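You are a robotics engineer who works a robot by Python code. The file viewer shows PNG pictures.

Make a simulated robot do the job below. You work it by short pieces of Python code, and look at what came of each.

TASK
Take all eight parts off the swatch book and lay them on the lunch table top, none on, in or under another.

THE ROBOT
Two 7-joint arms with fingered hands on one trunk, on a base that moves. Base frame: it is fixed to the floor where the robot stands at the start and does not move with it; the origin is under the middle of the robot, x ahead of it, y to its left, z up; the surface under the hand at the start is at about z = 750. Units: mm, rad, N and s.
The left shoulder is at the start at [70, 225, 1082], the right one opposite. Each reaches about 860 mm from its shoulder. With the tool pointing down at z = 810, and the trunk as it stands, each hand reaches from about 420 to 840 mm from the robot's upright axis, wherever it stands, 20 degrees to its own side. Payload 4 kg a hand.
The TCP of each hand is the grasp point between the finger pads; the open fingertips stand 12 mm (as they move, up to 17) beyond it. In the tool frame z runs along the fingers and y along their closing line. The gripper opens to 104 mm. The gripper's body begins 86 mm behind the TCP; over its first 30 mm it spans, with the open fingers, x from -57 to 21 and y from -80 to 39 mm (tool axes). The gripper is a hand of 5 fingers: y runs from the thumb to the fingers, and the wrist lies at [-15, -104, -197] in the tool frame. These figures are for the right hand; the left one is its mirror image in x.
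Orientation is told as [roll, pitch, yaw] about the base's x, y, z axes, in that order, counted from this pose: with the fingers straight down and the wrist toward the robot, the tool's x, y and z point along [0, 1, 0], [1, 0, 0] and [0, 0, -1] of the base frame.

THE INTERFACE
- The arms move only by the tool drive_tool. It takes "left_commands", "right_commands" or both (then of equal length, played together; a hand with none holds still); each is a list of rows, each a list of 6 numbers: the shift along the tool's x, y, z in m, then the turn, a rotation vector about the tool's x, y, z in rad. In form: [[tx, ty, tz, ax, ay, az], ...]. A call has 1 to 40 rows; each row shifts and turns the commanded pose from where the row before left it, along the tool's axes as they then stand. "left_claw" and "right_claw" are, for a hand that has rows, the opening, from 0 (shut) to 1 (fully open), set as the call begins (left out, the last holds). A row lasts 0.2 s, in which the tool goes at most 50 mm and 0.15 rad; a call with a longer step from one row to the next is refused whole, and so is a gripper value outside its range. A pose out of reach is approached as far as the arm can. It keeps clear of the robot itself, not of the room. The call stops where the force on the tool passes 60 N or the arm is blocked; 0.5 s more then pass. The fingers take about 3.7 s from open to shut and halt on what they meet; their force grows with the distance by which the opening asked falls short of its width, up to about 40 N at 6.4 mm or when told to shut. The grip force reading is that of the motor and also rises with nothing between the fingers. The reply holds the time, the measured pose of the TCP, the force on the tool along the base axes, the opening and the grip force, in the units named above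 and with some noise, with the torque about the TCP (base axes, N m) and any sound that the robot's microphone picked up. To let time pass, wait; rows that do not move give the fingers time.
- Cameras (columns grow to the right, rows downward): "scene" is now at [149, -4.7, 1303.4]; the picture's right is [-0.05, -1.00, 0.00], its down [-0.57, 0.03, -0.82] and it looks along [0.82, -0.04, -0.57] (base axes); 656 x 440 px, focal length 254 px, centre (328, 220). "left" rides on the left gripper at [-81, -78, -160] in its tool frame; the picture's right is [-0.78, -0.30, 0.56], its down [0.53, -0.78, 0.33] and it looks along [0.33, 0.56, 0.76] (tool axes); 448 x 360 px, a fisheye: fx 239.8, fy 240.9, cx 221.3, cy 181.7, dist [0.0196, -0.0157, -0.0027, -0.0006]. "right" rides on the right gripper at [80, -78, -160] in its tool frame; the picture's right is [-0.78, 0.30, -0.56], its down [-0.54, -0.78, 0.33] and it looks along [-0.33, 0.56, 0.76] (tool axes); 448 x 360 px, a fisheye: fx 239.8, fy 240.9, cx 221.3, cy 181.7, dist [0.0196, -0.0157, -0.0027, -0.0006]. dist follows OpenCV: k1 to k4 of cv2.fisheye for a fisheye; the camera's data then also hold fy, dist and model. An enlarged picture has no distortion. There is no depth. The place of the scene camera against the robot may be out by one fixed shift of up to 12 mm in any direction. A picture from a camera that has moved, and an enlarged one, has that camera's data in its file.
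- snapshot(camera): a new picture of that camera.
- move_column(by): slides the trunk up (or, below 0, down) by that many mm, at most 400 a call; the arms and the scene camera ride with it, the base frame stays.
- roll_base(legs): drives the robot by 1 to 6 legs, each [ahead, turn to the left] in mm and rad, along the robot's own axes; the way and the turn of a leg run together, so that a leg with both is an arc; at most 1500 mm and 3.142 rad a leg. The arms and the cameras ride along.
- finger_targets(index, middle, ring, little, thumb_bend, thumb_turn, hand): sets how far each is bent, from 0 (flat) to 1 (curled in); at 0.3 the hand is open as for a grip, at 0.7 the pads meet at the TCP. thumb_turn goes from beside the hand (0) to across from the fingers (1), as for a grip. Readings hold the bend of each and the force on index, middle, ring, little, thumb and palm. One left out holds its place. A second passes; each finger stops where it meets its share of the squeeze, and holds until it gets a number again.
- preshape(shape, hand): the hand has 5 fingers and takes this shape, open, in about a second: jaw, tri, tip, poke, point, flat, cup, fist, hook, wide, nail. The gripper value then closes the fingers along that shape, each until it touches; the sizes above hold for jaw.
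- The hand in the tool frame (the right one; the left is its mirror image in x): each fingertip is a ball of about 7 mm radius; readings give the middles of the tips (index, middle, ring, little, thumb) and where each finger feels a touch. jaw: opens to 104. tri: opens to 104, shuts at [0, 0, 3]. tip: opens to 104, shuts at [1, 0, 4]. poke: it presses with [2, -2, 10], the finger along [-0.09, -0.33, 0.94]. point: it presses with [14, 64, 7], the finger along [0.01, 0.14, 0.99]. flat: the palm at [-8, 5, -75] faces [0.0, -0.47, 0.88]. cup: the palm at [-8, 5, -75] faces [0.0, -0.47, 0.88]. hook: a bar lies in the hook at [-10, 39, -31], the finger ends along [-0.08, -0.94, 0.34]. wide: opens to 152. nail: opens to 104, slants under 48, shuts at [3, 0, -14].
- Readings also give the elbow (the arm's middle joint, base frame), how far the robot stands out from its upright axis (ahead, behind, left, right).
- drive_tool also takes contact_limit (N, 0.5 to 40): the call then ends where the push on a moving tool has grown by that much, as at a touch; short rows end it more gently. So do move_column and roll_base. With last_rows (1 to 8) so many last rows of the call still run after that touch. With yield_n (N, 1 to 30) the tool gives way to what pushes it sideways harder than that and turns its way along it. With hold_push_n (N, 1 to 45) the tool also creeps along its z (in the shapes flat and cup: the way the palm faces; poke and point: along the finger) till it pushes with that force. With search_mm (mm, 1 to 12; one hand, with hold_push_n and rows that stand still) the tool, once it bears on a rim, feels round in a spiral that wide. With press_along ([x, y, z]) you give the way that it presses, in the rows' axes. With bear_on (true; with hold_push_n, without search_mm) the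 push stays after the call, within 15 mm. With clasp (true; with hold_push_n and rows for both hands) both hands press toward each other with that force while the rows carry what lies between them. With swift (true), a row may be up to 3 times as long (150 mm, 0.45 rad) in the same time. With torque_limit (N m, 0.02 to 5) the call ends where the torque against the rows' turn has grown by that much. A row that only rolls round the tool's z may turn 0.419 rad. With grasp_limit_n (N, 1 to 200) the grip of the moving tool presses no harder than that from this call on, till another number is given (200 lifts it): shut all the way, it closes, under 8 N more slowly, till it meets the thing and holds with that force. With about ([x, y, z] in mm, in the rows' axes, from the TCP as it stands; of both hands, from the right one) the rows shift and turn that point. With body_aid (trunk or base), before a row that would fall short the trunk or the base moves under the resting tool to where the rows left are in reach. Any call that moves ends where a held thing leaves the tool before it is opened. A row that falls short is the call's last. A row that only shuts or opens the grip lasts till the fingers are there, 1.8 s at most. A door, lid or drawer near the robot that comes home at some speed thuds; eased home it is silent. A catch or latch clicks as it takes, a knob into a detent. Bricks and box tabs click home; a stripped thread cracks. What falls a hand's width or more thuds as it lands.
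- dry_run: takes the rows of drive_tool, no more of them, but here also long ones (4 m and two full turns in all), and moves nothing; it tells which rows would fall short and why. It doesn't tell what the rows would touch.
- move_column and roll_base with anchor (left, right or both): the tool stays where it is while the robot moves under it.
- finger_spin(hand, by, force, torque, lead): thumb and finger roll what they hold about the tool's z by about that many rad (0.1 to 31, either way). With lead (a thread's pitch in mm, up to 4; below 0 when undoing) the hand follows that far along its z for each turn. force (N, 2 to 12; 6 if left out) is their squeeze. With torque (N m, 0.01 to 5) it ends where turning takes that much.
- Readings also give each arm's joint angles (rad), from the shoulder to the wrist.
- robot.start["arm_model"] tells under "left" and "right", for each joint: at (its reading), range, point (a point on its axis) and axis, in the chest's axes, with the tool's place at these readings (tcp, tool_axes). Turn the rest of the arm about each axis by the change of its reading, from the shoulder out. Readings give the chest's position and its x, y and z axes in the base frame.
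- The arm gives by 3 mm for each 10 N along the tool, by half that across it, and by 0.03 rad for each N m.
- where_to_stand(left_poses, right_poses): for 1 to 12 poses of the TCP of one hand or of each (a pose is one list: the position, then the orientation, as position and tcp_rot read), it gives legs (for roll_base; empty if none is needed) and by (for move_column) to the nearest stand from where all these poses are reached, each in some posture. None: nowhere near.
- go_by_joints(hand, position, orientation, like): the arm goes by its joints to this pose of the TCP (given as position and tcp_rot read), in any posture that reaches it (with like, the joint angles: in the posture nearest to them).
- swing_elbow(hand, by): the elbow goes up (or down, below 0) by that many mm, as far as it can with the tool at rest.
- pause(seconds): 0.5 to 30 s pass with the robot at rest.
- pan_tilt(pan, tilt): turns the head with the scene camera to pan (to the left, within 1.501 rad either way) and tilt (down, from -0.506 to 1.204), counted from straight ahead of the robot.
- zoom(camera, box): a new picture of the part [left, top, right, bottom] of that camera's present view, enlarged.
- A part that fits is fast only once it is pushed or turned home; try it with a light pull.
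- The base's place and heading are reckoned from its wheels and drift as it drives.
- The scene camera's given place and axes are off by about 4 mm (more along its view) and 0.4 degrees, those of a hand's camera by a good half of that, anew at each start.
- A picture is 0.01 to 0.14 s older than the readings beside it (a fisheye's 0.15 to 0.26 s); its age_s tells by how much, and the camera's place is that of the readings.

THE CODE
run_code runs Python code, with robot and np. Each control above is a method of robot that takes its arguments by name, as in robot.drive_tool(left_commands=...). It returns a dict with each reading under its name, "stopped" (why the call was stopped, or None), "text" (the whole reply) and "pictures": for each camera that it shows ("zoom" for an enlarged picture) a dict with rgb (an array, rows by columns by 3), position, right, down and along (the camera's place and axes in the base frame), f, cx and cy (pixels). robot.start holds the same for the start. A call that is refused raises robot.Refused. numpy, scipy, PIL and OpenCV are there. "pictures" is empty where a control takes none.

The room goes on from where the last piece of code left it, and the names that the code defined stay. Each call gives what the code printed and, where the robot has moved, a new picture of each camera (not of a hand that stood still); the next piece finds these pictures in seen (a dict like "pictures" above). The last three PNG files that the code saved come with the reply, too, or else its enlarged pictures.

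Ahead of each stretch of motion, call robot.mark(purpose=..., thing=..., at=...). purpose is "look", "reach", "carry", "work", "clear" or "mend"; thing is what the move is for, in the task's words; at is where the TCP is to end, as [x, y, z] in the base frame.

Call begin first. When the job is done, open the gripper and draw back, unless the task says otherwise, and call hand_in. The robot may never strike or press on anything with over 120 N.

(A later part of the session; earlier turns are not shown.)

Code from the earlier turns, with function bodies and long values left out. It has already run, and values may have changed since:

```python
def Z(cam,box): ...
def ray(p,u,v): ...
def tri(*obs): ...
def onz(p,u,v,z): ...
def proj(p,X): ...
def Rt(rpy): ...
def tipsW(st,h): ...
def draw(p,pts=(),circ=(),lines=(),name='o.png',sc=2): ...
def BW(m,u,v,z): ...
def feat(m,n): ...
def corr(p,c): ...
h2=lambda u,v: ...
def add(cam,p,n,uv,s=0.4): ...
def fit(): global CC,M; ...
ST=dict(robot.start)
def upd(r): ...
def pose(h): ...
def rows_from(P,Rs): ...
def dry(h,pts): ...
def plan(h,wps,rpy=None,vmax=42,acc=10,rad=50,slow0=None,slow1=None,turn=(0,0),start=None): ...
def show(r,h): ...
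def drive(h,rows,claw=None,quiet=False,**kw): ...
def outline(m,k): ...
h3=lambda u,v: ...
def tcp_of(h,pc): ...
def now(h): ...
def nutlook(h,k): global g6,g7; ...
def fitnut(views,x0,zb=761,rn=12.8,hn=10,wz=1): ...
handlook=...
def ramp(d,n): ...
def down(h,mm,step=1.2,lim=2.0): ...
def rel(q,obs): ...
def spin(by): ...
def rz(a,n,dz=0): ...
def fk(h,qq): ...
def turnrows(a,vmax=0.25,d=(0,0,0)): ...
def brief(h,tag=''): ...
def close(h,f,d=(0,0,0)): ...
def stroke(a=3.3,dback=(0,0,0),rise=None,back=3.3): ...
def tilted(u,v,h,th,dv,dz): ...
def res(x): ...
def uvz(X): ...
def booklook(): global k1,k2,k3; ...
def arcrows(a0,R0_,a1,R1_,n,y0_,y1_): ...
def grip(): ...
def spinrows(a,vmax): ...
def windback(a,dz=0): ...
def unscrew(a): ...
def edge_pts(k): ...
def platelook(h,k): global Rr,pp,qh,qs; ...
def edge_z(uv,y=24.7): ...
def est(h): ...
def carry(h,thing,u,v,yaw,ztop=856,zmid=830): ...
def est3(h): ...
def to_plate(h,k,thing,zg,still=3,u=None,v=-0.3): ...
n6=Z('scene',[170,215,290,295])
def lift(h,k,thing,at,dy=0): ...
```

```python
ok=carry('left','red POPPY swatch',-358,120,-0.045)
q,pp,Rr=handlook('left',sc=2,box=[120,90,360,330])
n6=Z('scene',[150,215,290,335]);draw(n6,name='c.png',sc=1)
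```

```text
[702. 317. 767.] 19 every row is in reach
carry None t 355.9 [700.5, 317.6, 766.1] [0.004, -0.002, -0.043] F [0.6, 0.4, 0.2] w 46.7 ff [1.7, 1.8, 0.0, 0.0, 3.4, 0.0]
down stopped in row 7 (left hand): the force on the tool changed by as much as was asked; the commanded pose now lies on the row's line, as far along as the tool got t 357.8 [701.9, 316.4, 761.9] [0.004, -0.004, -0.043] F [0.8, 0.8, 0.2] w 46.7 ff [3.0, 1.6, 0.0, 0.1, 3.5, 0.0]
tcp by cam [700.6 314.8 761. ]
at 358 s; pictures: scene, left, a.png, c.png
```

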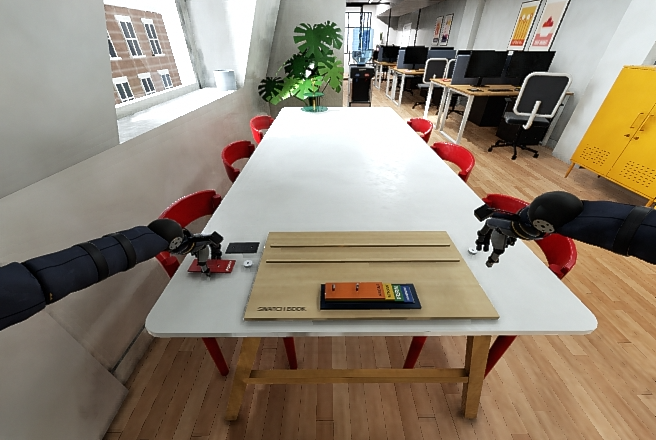

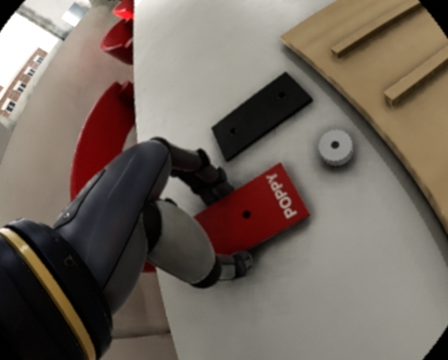

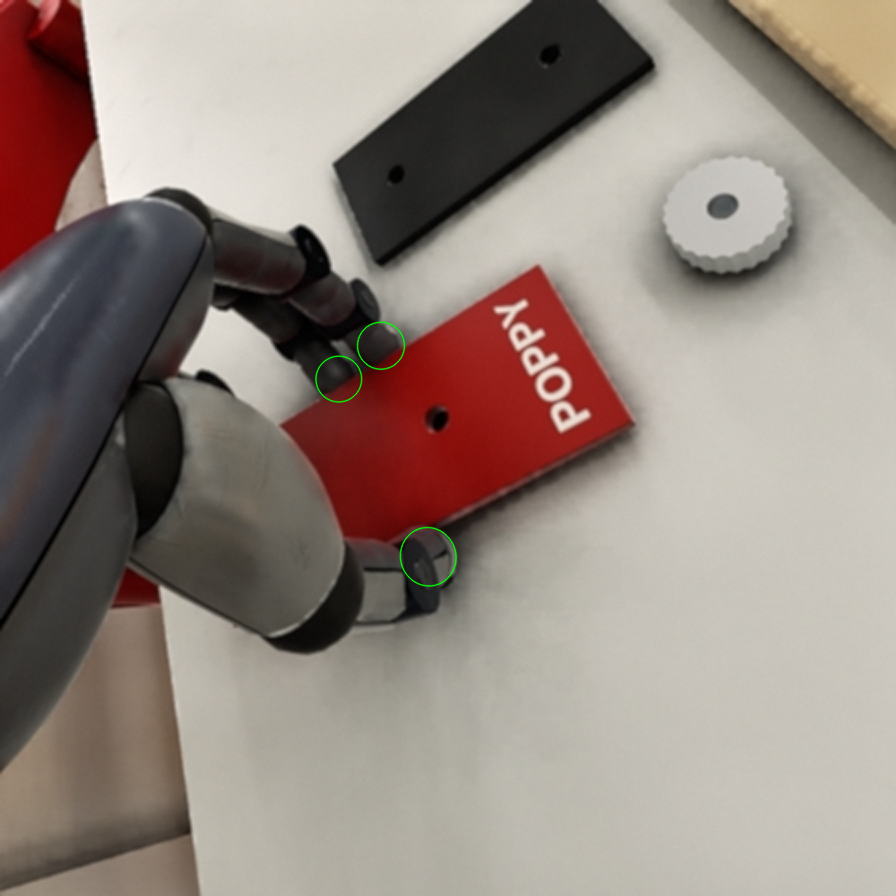

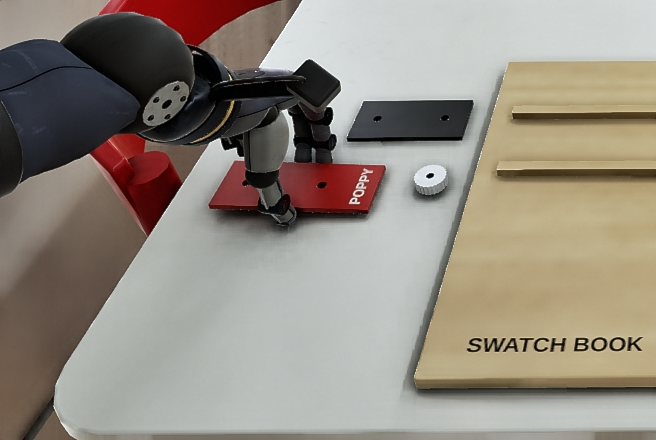

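```python
to_plate('left',2,'orange AMBER swatch',791.9,u=54.5,v=0)
platelook('left',2)
```

```text
23 every row is in reach
reach None t 363.5 [563.0, -90.1, 797.9] [-0.004, 0.005, -0.042] F [0.1, -0.1, -0.1] w 61.7 ff [0.0, 0.0, 0.0, 0.0, 0.0, 0.0]
corr [1.  0.1 5.3]
stopped None t 365.2
   left_position: [563.2, -90.5, 792.0]
   left_tcp_rot: [-0.005, 0.003, -0.043]
   left_ft_force: [1.1, 0.3, 0.5]
   left_mean force: [0.54, 0.02, 0.22]
   left_wrist_torque: [-0.03, 0.03, -0.05]
   left_grip_width: 46.2
   left_finger_force: 3.5
   left_bend: [0.52, 0.53, 0.99, 1.0, 0.53, 1.0]
   left_finger forces: [1.9, 2.0, 0.0, 0.0, 3.4, 0.0]
   left_fingertips: [[-8.1, 30.0, 4.8], [9.0, 30.2, 4.1], [24.4, -6.8, -60.9], [36.7, -7.4, -66.7], [0.0, -32.9, 3.2]]
   left_touch: [[-8.8, 23.9, 4.3], [9.4, 24.6, 4.5], -, -, [-0.3, -25.3, 3.2]]
   left_joint angles: [1.497, 0.073, -1.758, 1.497, 0.853, -1.306, 1.553]
   left joints allow a turn about the tool's z of: [2.269, -1.222]
   chest position: [-0.2, 0.3, 1079.1]
uvz reading [5.50e+01 3.00e-01 7.92e+02] cam [ 5.550e+01 -3.000e-01  7.908e+02] fk [ 5.300e+01 -5.000e-01  7.917e+02]
at 365 s; pictures: scene, left, a.png, b.png
```

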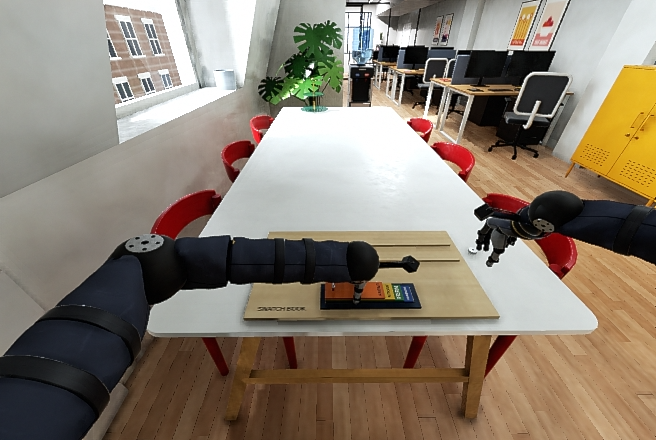

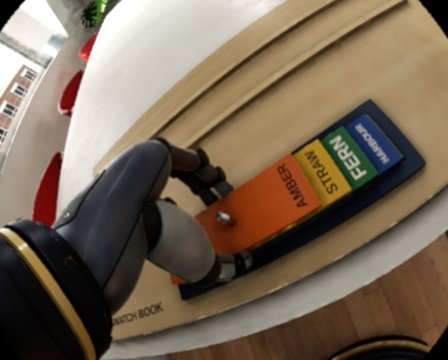

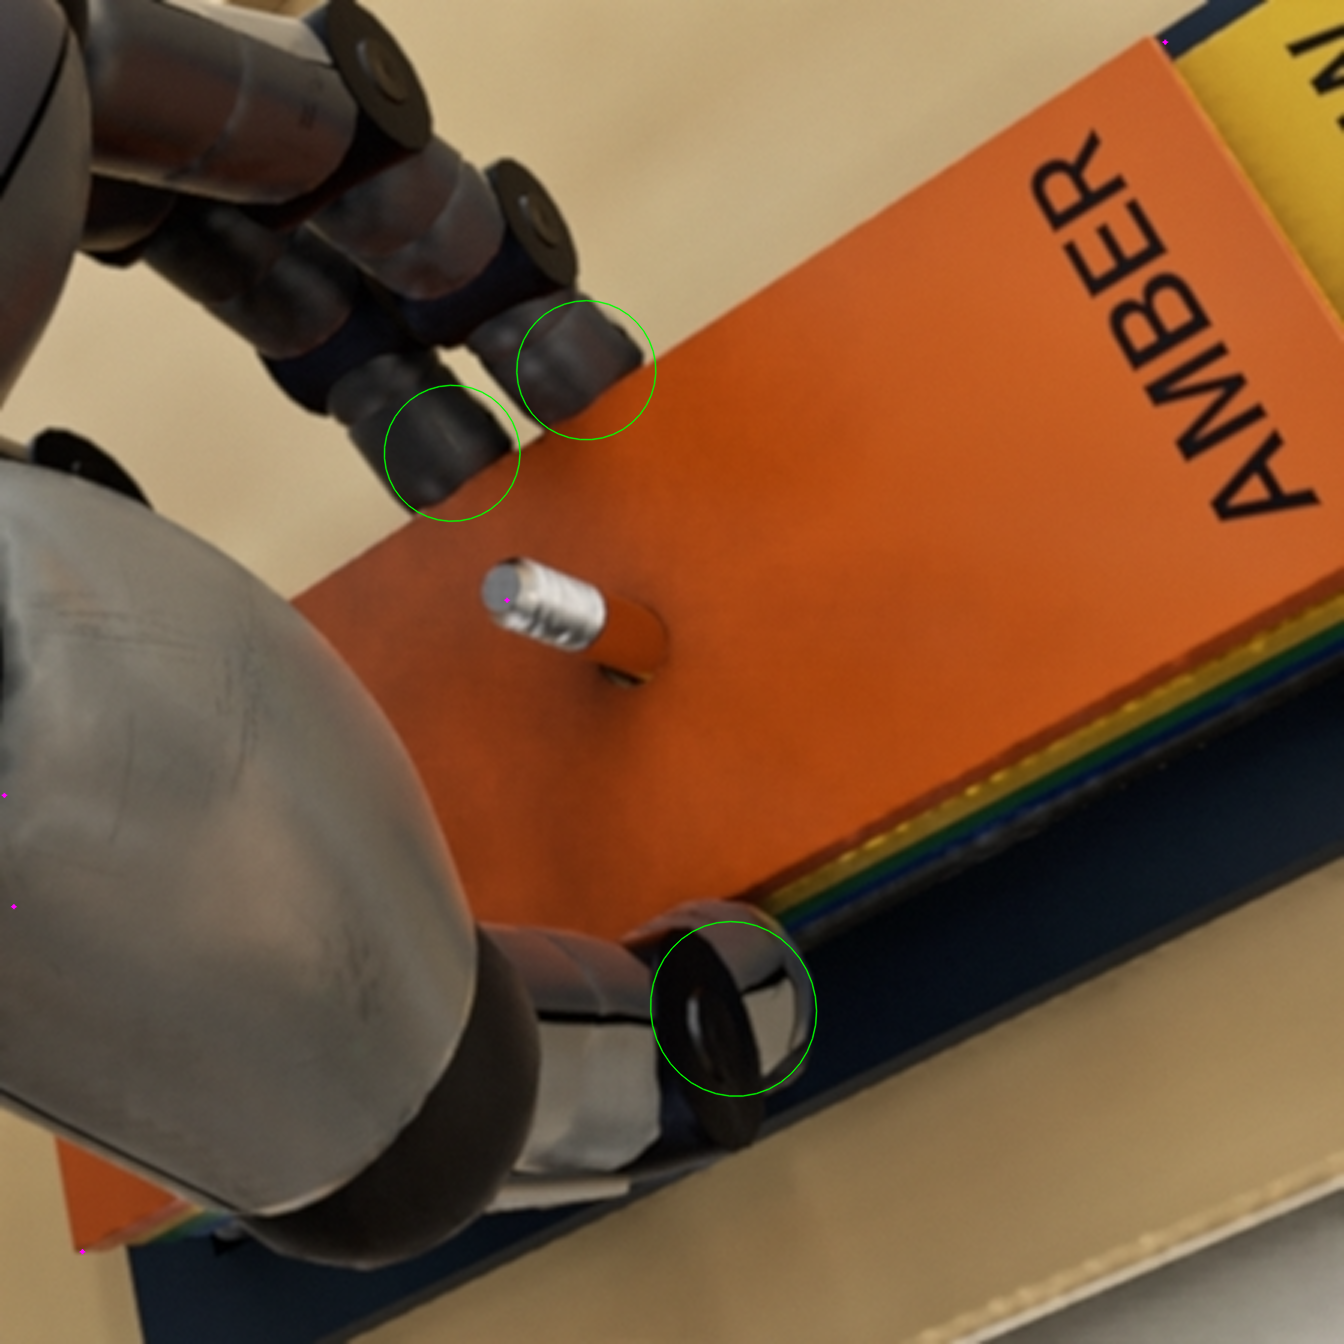

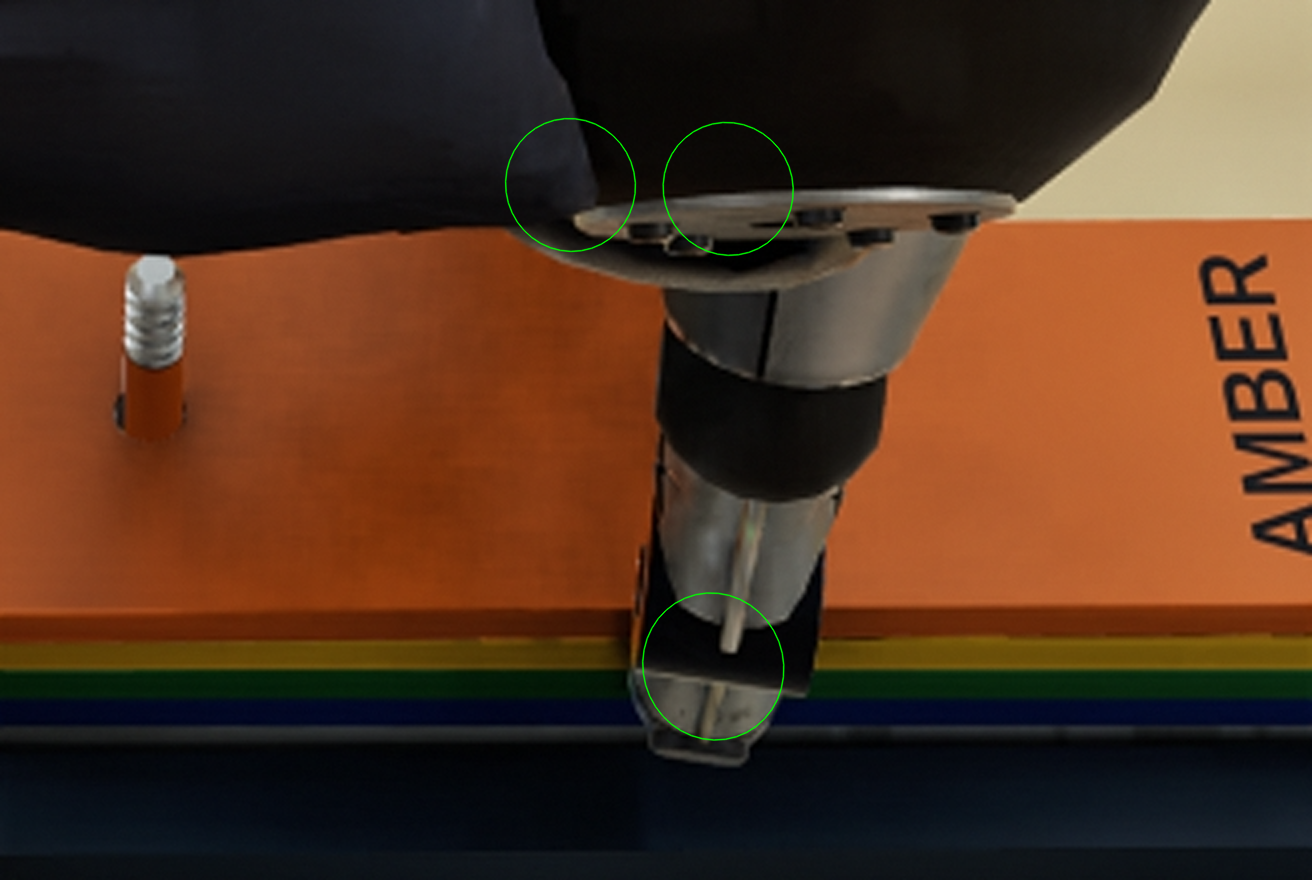

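```python
lift('left',2,'orange AMBER swatch',BW(M,-335,38,762),0.3)
```

```text
lift None t 367.6 [561.8, -88.1, 827.2] [-0.004, 0.003, -0.043] F [-0.2, 1.0, -0.5] w 46.2 ff [1.7, 2.0, 0.0, 0.1, 3.7, 0.1]
uvz reading [ 52.6  -1.3 827.2] cam [ 5.62e+01 -7.00e-01  8.26e+02] fk [ 52.   -1.1 827. ]
at 368 s; pictures: scene, left, a.png, b.png
```

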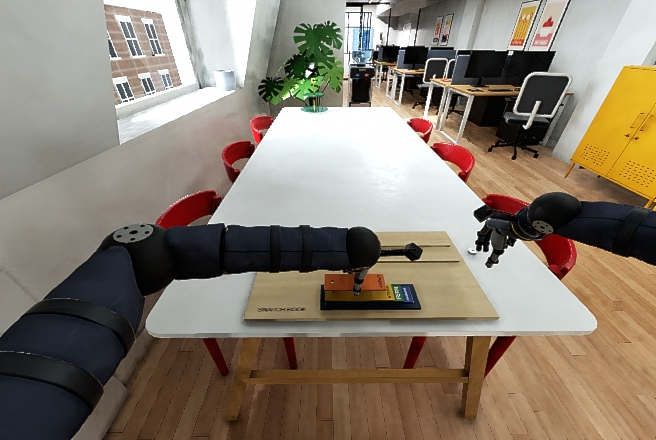

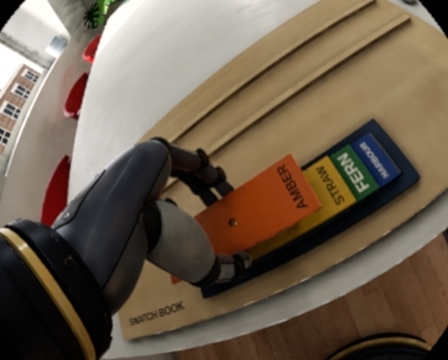

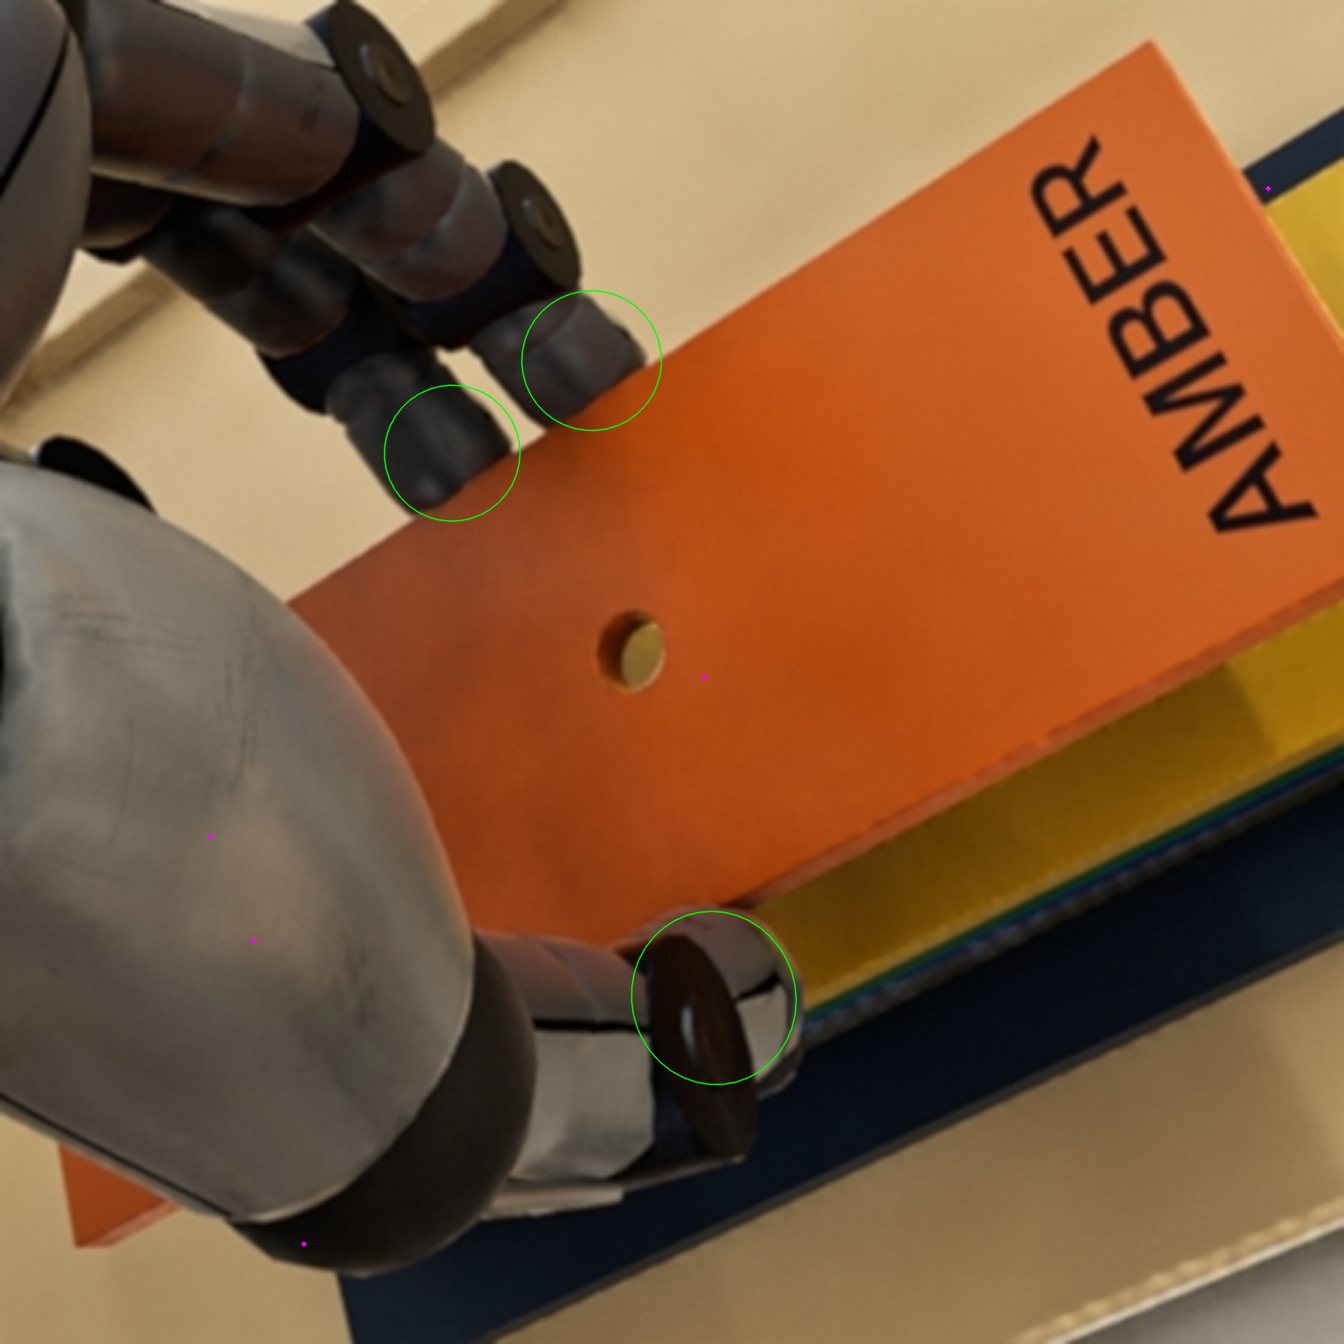

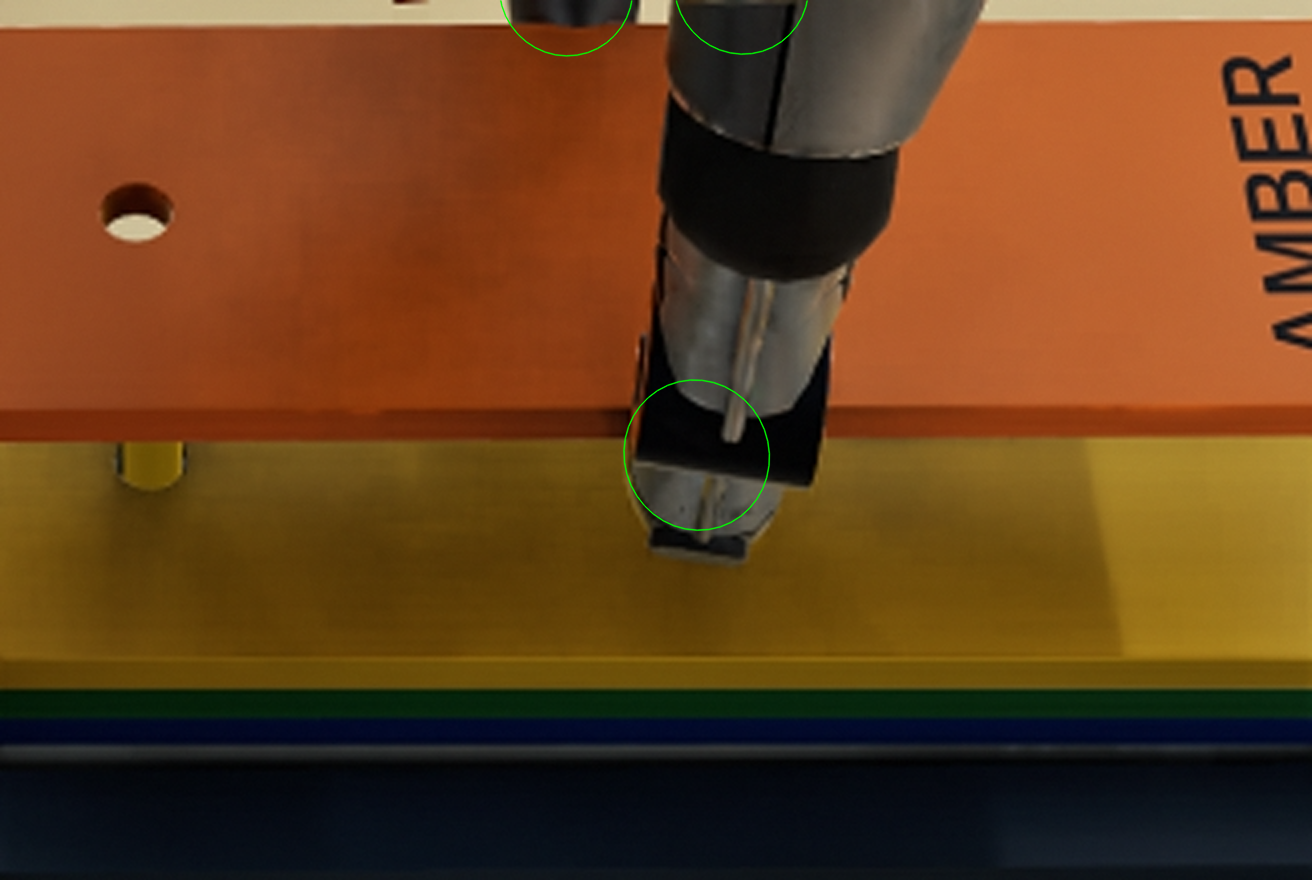

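```python
def to_plate(h,k,thing,zg,still=3,u=None,v=0):
    p0=est(h);p0[2]+=0.8;u=30+12*k if u is None else u;G=BW(M,u,v,zg)
    rows=[[0]*6]*still+plan(h,[(p0[0],p0[1],825),BW(M,u,v,868),G+[0,0,1]],[0,0,-0.045],vmax=40,acc=8,rad=[(45,70),(70,30)],slow0=(6,6),slow1=(10,6),turn=(20,35),start=(p0,pose(h)[1]))
    tx=robot.dry_run(**{h+'_commands':rows})['text'];print(len(rows),tx.split('\n')[0])
    assert 'every row' in tx
    robot.mark(purpose="reach",thing=thing,at=[float(x) for x in G])
    r=drive(h,rows,claw=62/104,quiet=True);brief(h,'reach')
    if r['stopped']: return False
    dl=pose(h)[1].T@(G-est3(h));print('corr',dl.round(1));assert np.abs(dl).max()<5.5
    r=close(h,4,dl);show(r,h);return True
ok=carry('left','orange AMBER swatch',-335,41,-0.045)
n6=Z('scene',[140,215,290,345]);draw(n6,name='c.png',sc=1)
if ok and ST['stopped'] and 'force on the tool changed' in ST['stopped'] and ST['left_position'][2]<765:
    to_plate('left',3,'yellow STRAW swatch',786.9,u=66.5)
    platelook('left',3)
```

```text
[622. 297. 767.] 18 every row is in reach
carry None t 371.6 [622.9, 296.4, 765.0] [-0.002, 0.001, -0.044] F [-0.2, 0.0, -0.6] w 46.6 ff [1.9, 1.8, 0.0, 0.0, 3.8, 0.1]
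down stopped in row 5 (left hand): the force on the tool changed by as much as was asked; the commanded pose now lies on the row's line, as far along as the tool got t 373.2 [622.8, 295.3, 761.6] [-0.002, -0.001, -0.044] F [0.4, -0.2, 0.8] w 46.6 ff [3.0, 1.8, 0.0, 0.0, 3.8, 0.1]
23 every row is in reach
reach None t 379.0 [561.7, -101.3, 786.6] [-0.002, -0.001, -0.044] F [-0.2, -0.1, -0.4] w 61.2 ff [0.0, 0.1, 0.0, 0.1, 0.0, 0.0]
corr [ 0.3  0.2 -0.2]
stopped None t 380.3
   left_position: [561.8, -100.8, 786.7]
   left_tcp_rot: [-0.001, -0.001, -0.044]
   left_ft_force: [1.0, -1.2, 0.1]
   left_wrist_torque: [0.01, 0.02, 0.0]
   left_grip_width: 46.8
   left_finger_force: 4.0
   left_bend: [0.52, 0.52, 0.97, 0.98, 0.51, 1.0]
   left_finger forces: [2.1, 2.1, 0.0, 0.0, 3.5, 0.0]
   left_fingertips: [[-8.8, 30.4, 3.5], [8.8, 30.2, 4.0], [25.1, -7.2, -58.8], [35.9, -7.9, -64.7], [0.2, -30.5, 2.9]]
   left_touch: [[-8.9, 25.0, 3.3], [8.1, 24.8, 4.2], -, -, [0.4, -25.3, 3.1]]
   left_joint angles: [1.482, 0.038, -1.752, 1.466, 0.841, -1.312, 1.55]
   left joints allow a turn about the tool's z of: [2.269, -1.047]
   chest position: [1.0, -0.4, 1077.0]
uvz reading [ 6.530e+01 -7.000e-01  7.867e+02] cam [6.750e+01 1.000e-01 7.868e+02] fk [ 6.600e+01 -6.000e-01  7.863e+02]
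at 380 s; pictures: scene, left, c.png, a.png, b.png
```

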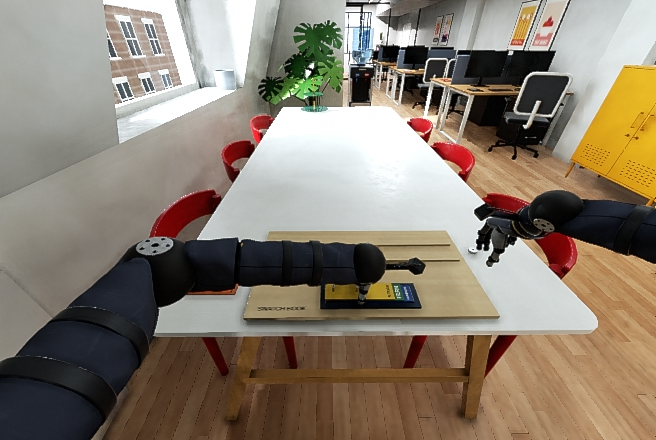

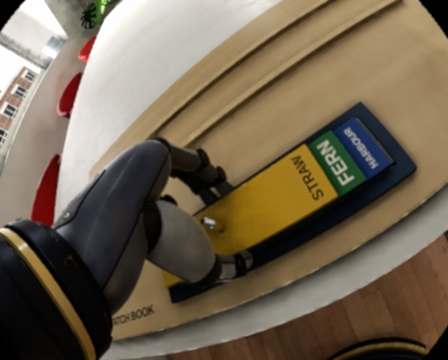

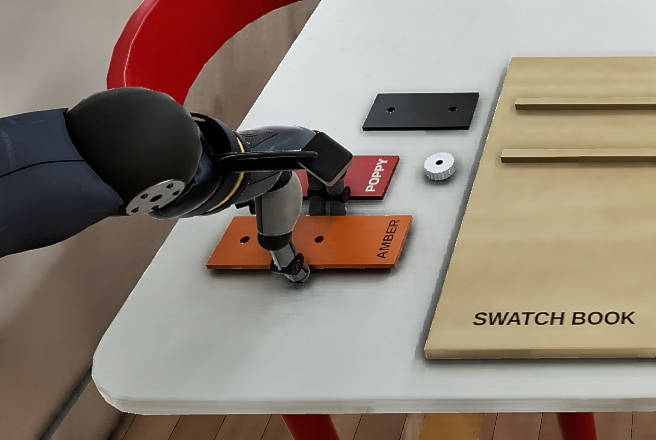

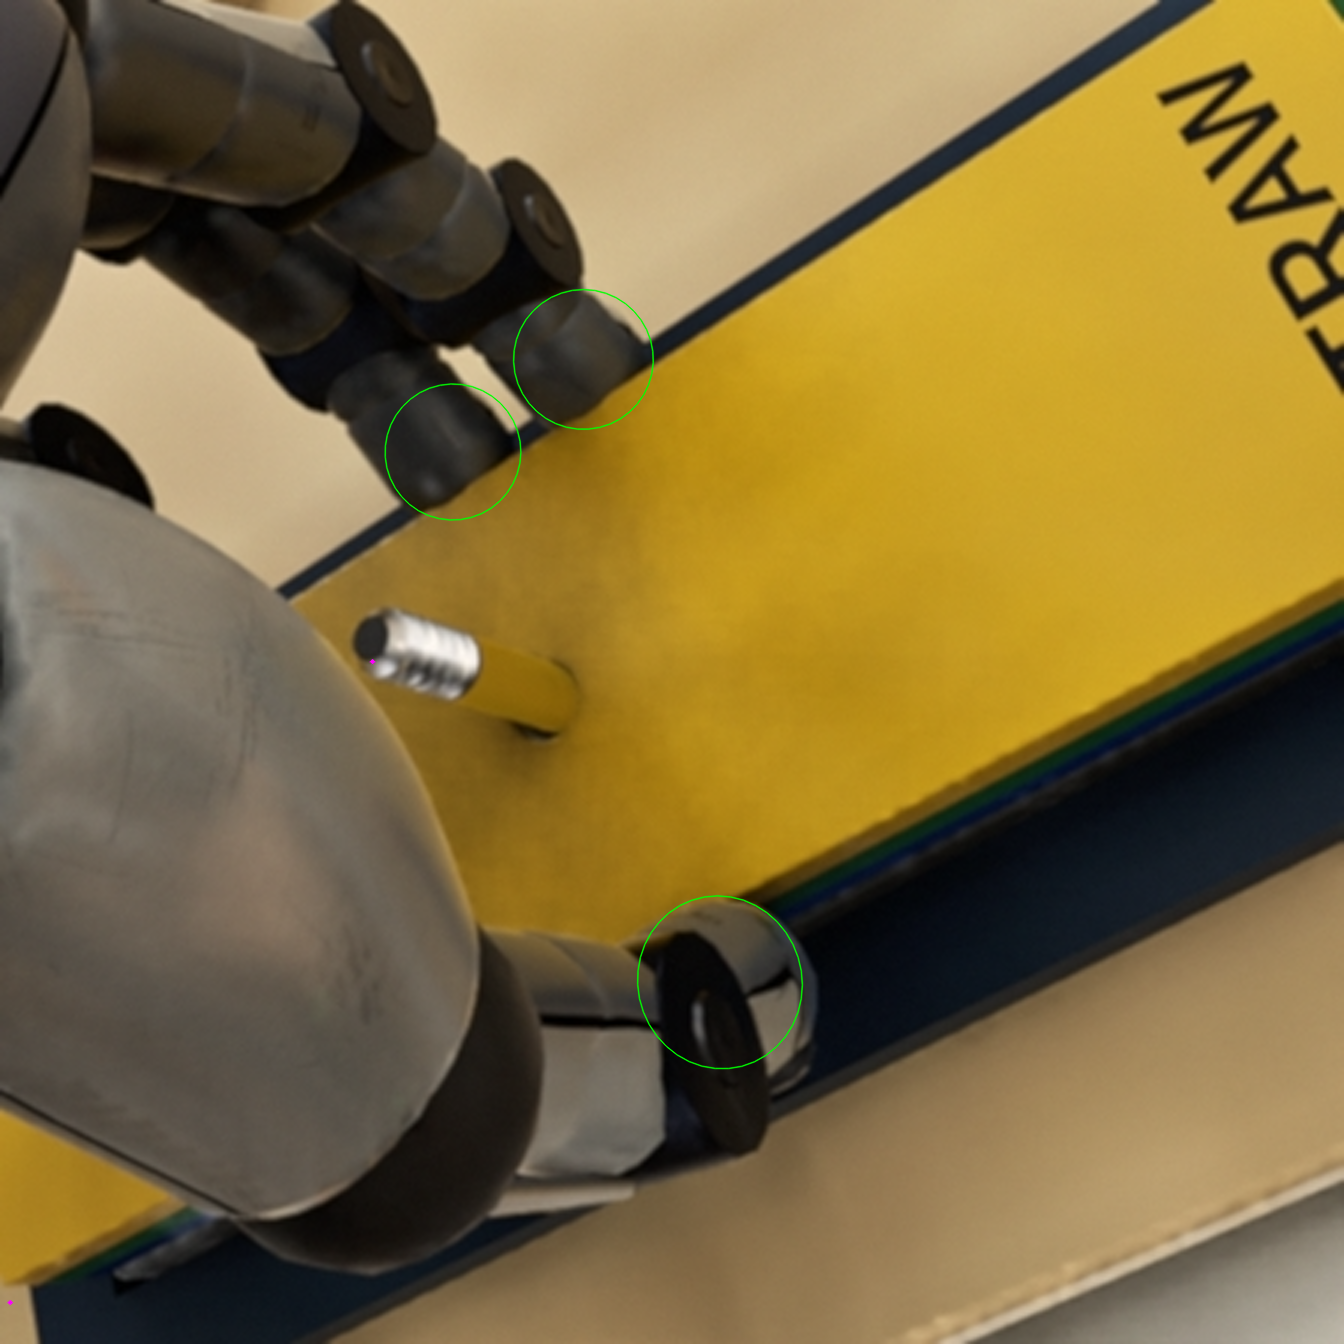

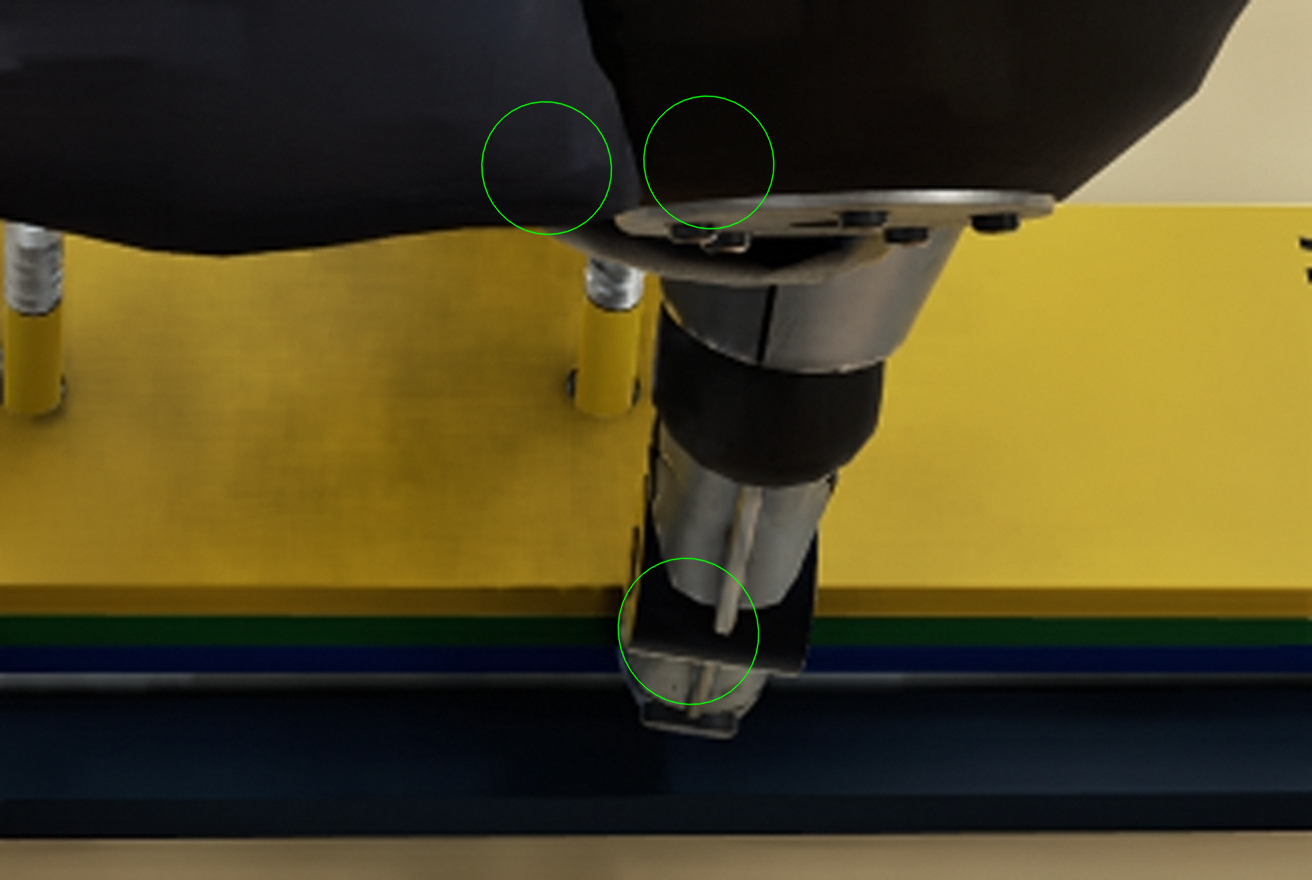

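```python
def lift(h,k,thing,at,dy=0):
    robot.mark(purpose="carry",thing=thing,at=[float(x) for x in at])
    st_=[1,2,3]+[4.8]*(3+k)+[4,2.5]
    rows=[[0,0,-x/1000,0,0,0] for x in st_];rows[0][1]=dy/1000
    r=drive(h,rows,contact_limit=2.5,quiet=True);brief(h,'lift')
    draw(Z('scene',[312,250,428,320]),name='b.png')
lift('left',3,'yellow STRAW swatch',BW(M,-332,-36,762),0.4)
```

```text
lift stopped in row 8 (left hand): the force on the tool changed by as much as was asked; the commanded pose now lies on the row's line, as far along as the tool got t 382.4 [562.3, -102.0, 807.7] [-0.001, 0.001, -0.047] F [-3.1, -0.2, 0.5] w 41.6 ff [0.1, 0.1, 0.0, 0.0, 3.0, 0.1]
at 383 s; pictures: scene, left, b.png
```

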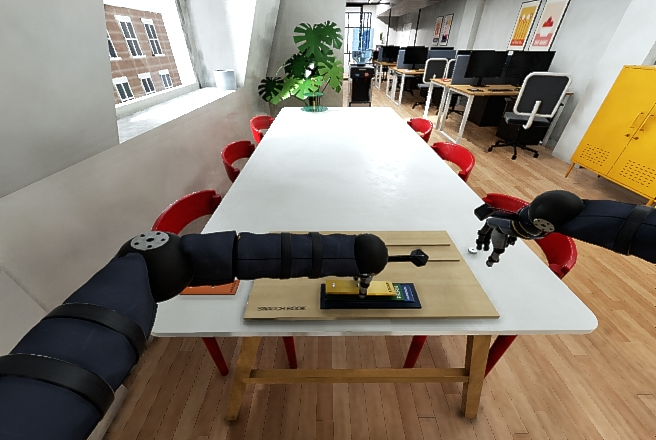

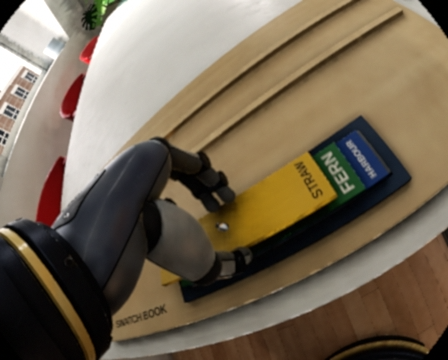

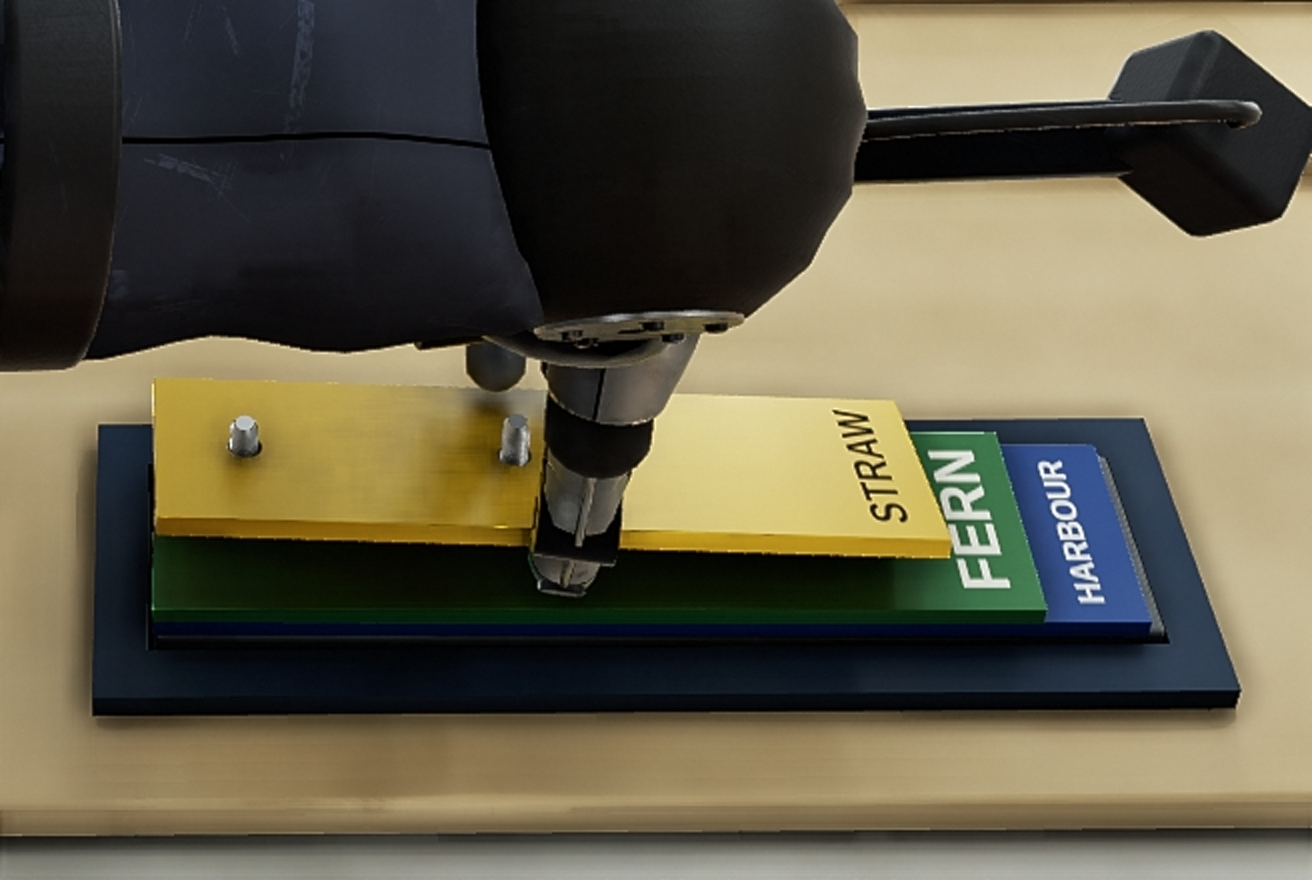

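```python
platelook('left',3)
robot.mark(purpose="mend",thing="yellow STRAW swatch",at=[float(x) for x in BW(M,66,0.8,786.5)])
r=drive('left',[[0,0,0.001,0,0,0]]*3+ramp((0,0.8,16),5),claw=60/104,contact_limit=4)
platelook('left',3)
```

```text
uvz reading [ 6.650e+01 -1.000e-01  8.077e+02] cam [6.94e+01 2.00e-01 8.08e+02] fk [ 6.720e+01 -1.000e-01  8.071e+02]
stopped None t 389.5
   left_position: [562.3, -102.0, 787.6]
   left_tcp_rot: [-0.001, 0.002, -0.044]
   left_ft_force: [-0.2, 0.6, -0.3]
   left_wrist_torque: [0.03, 0.0, -0.01]
   left_grip_width: 59.1
   left_finger_force: 0.1
   left_bend: [0.47, 0.47, 0.95, 0.96, 0.47, 1.0]
   left_finger forces: [0.0, 0.1, 0.1, 0.1, 0.0, 0.0]
   left_fingertips: [[-7.5, 37.4, 3.7], [9.3, 36.8, 3.5], [24.6, -7.3, -54.4], [36.4, -8.6, -62.5], [-0.4, -38.1, 2.5]]
   left_joint angles: [1.473, 0.037, -1.738, 1.457, 0.834, -1.319, 1.538]
   left joints allow a turn about the tool's z of: [2.269, -1.047]
   chest position: [1.0, -0.4, 1077.0]
uvz reading [ 6.650e+01 -1.000e-01  7.876e+02] cam [ 67.8   1.9 787.1] fk [ 66.1   1.6 787.2]
at 390 s; pictures: scene, left, a.png, b.png
```

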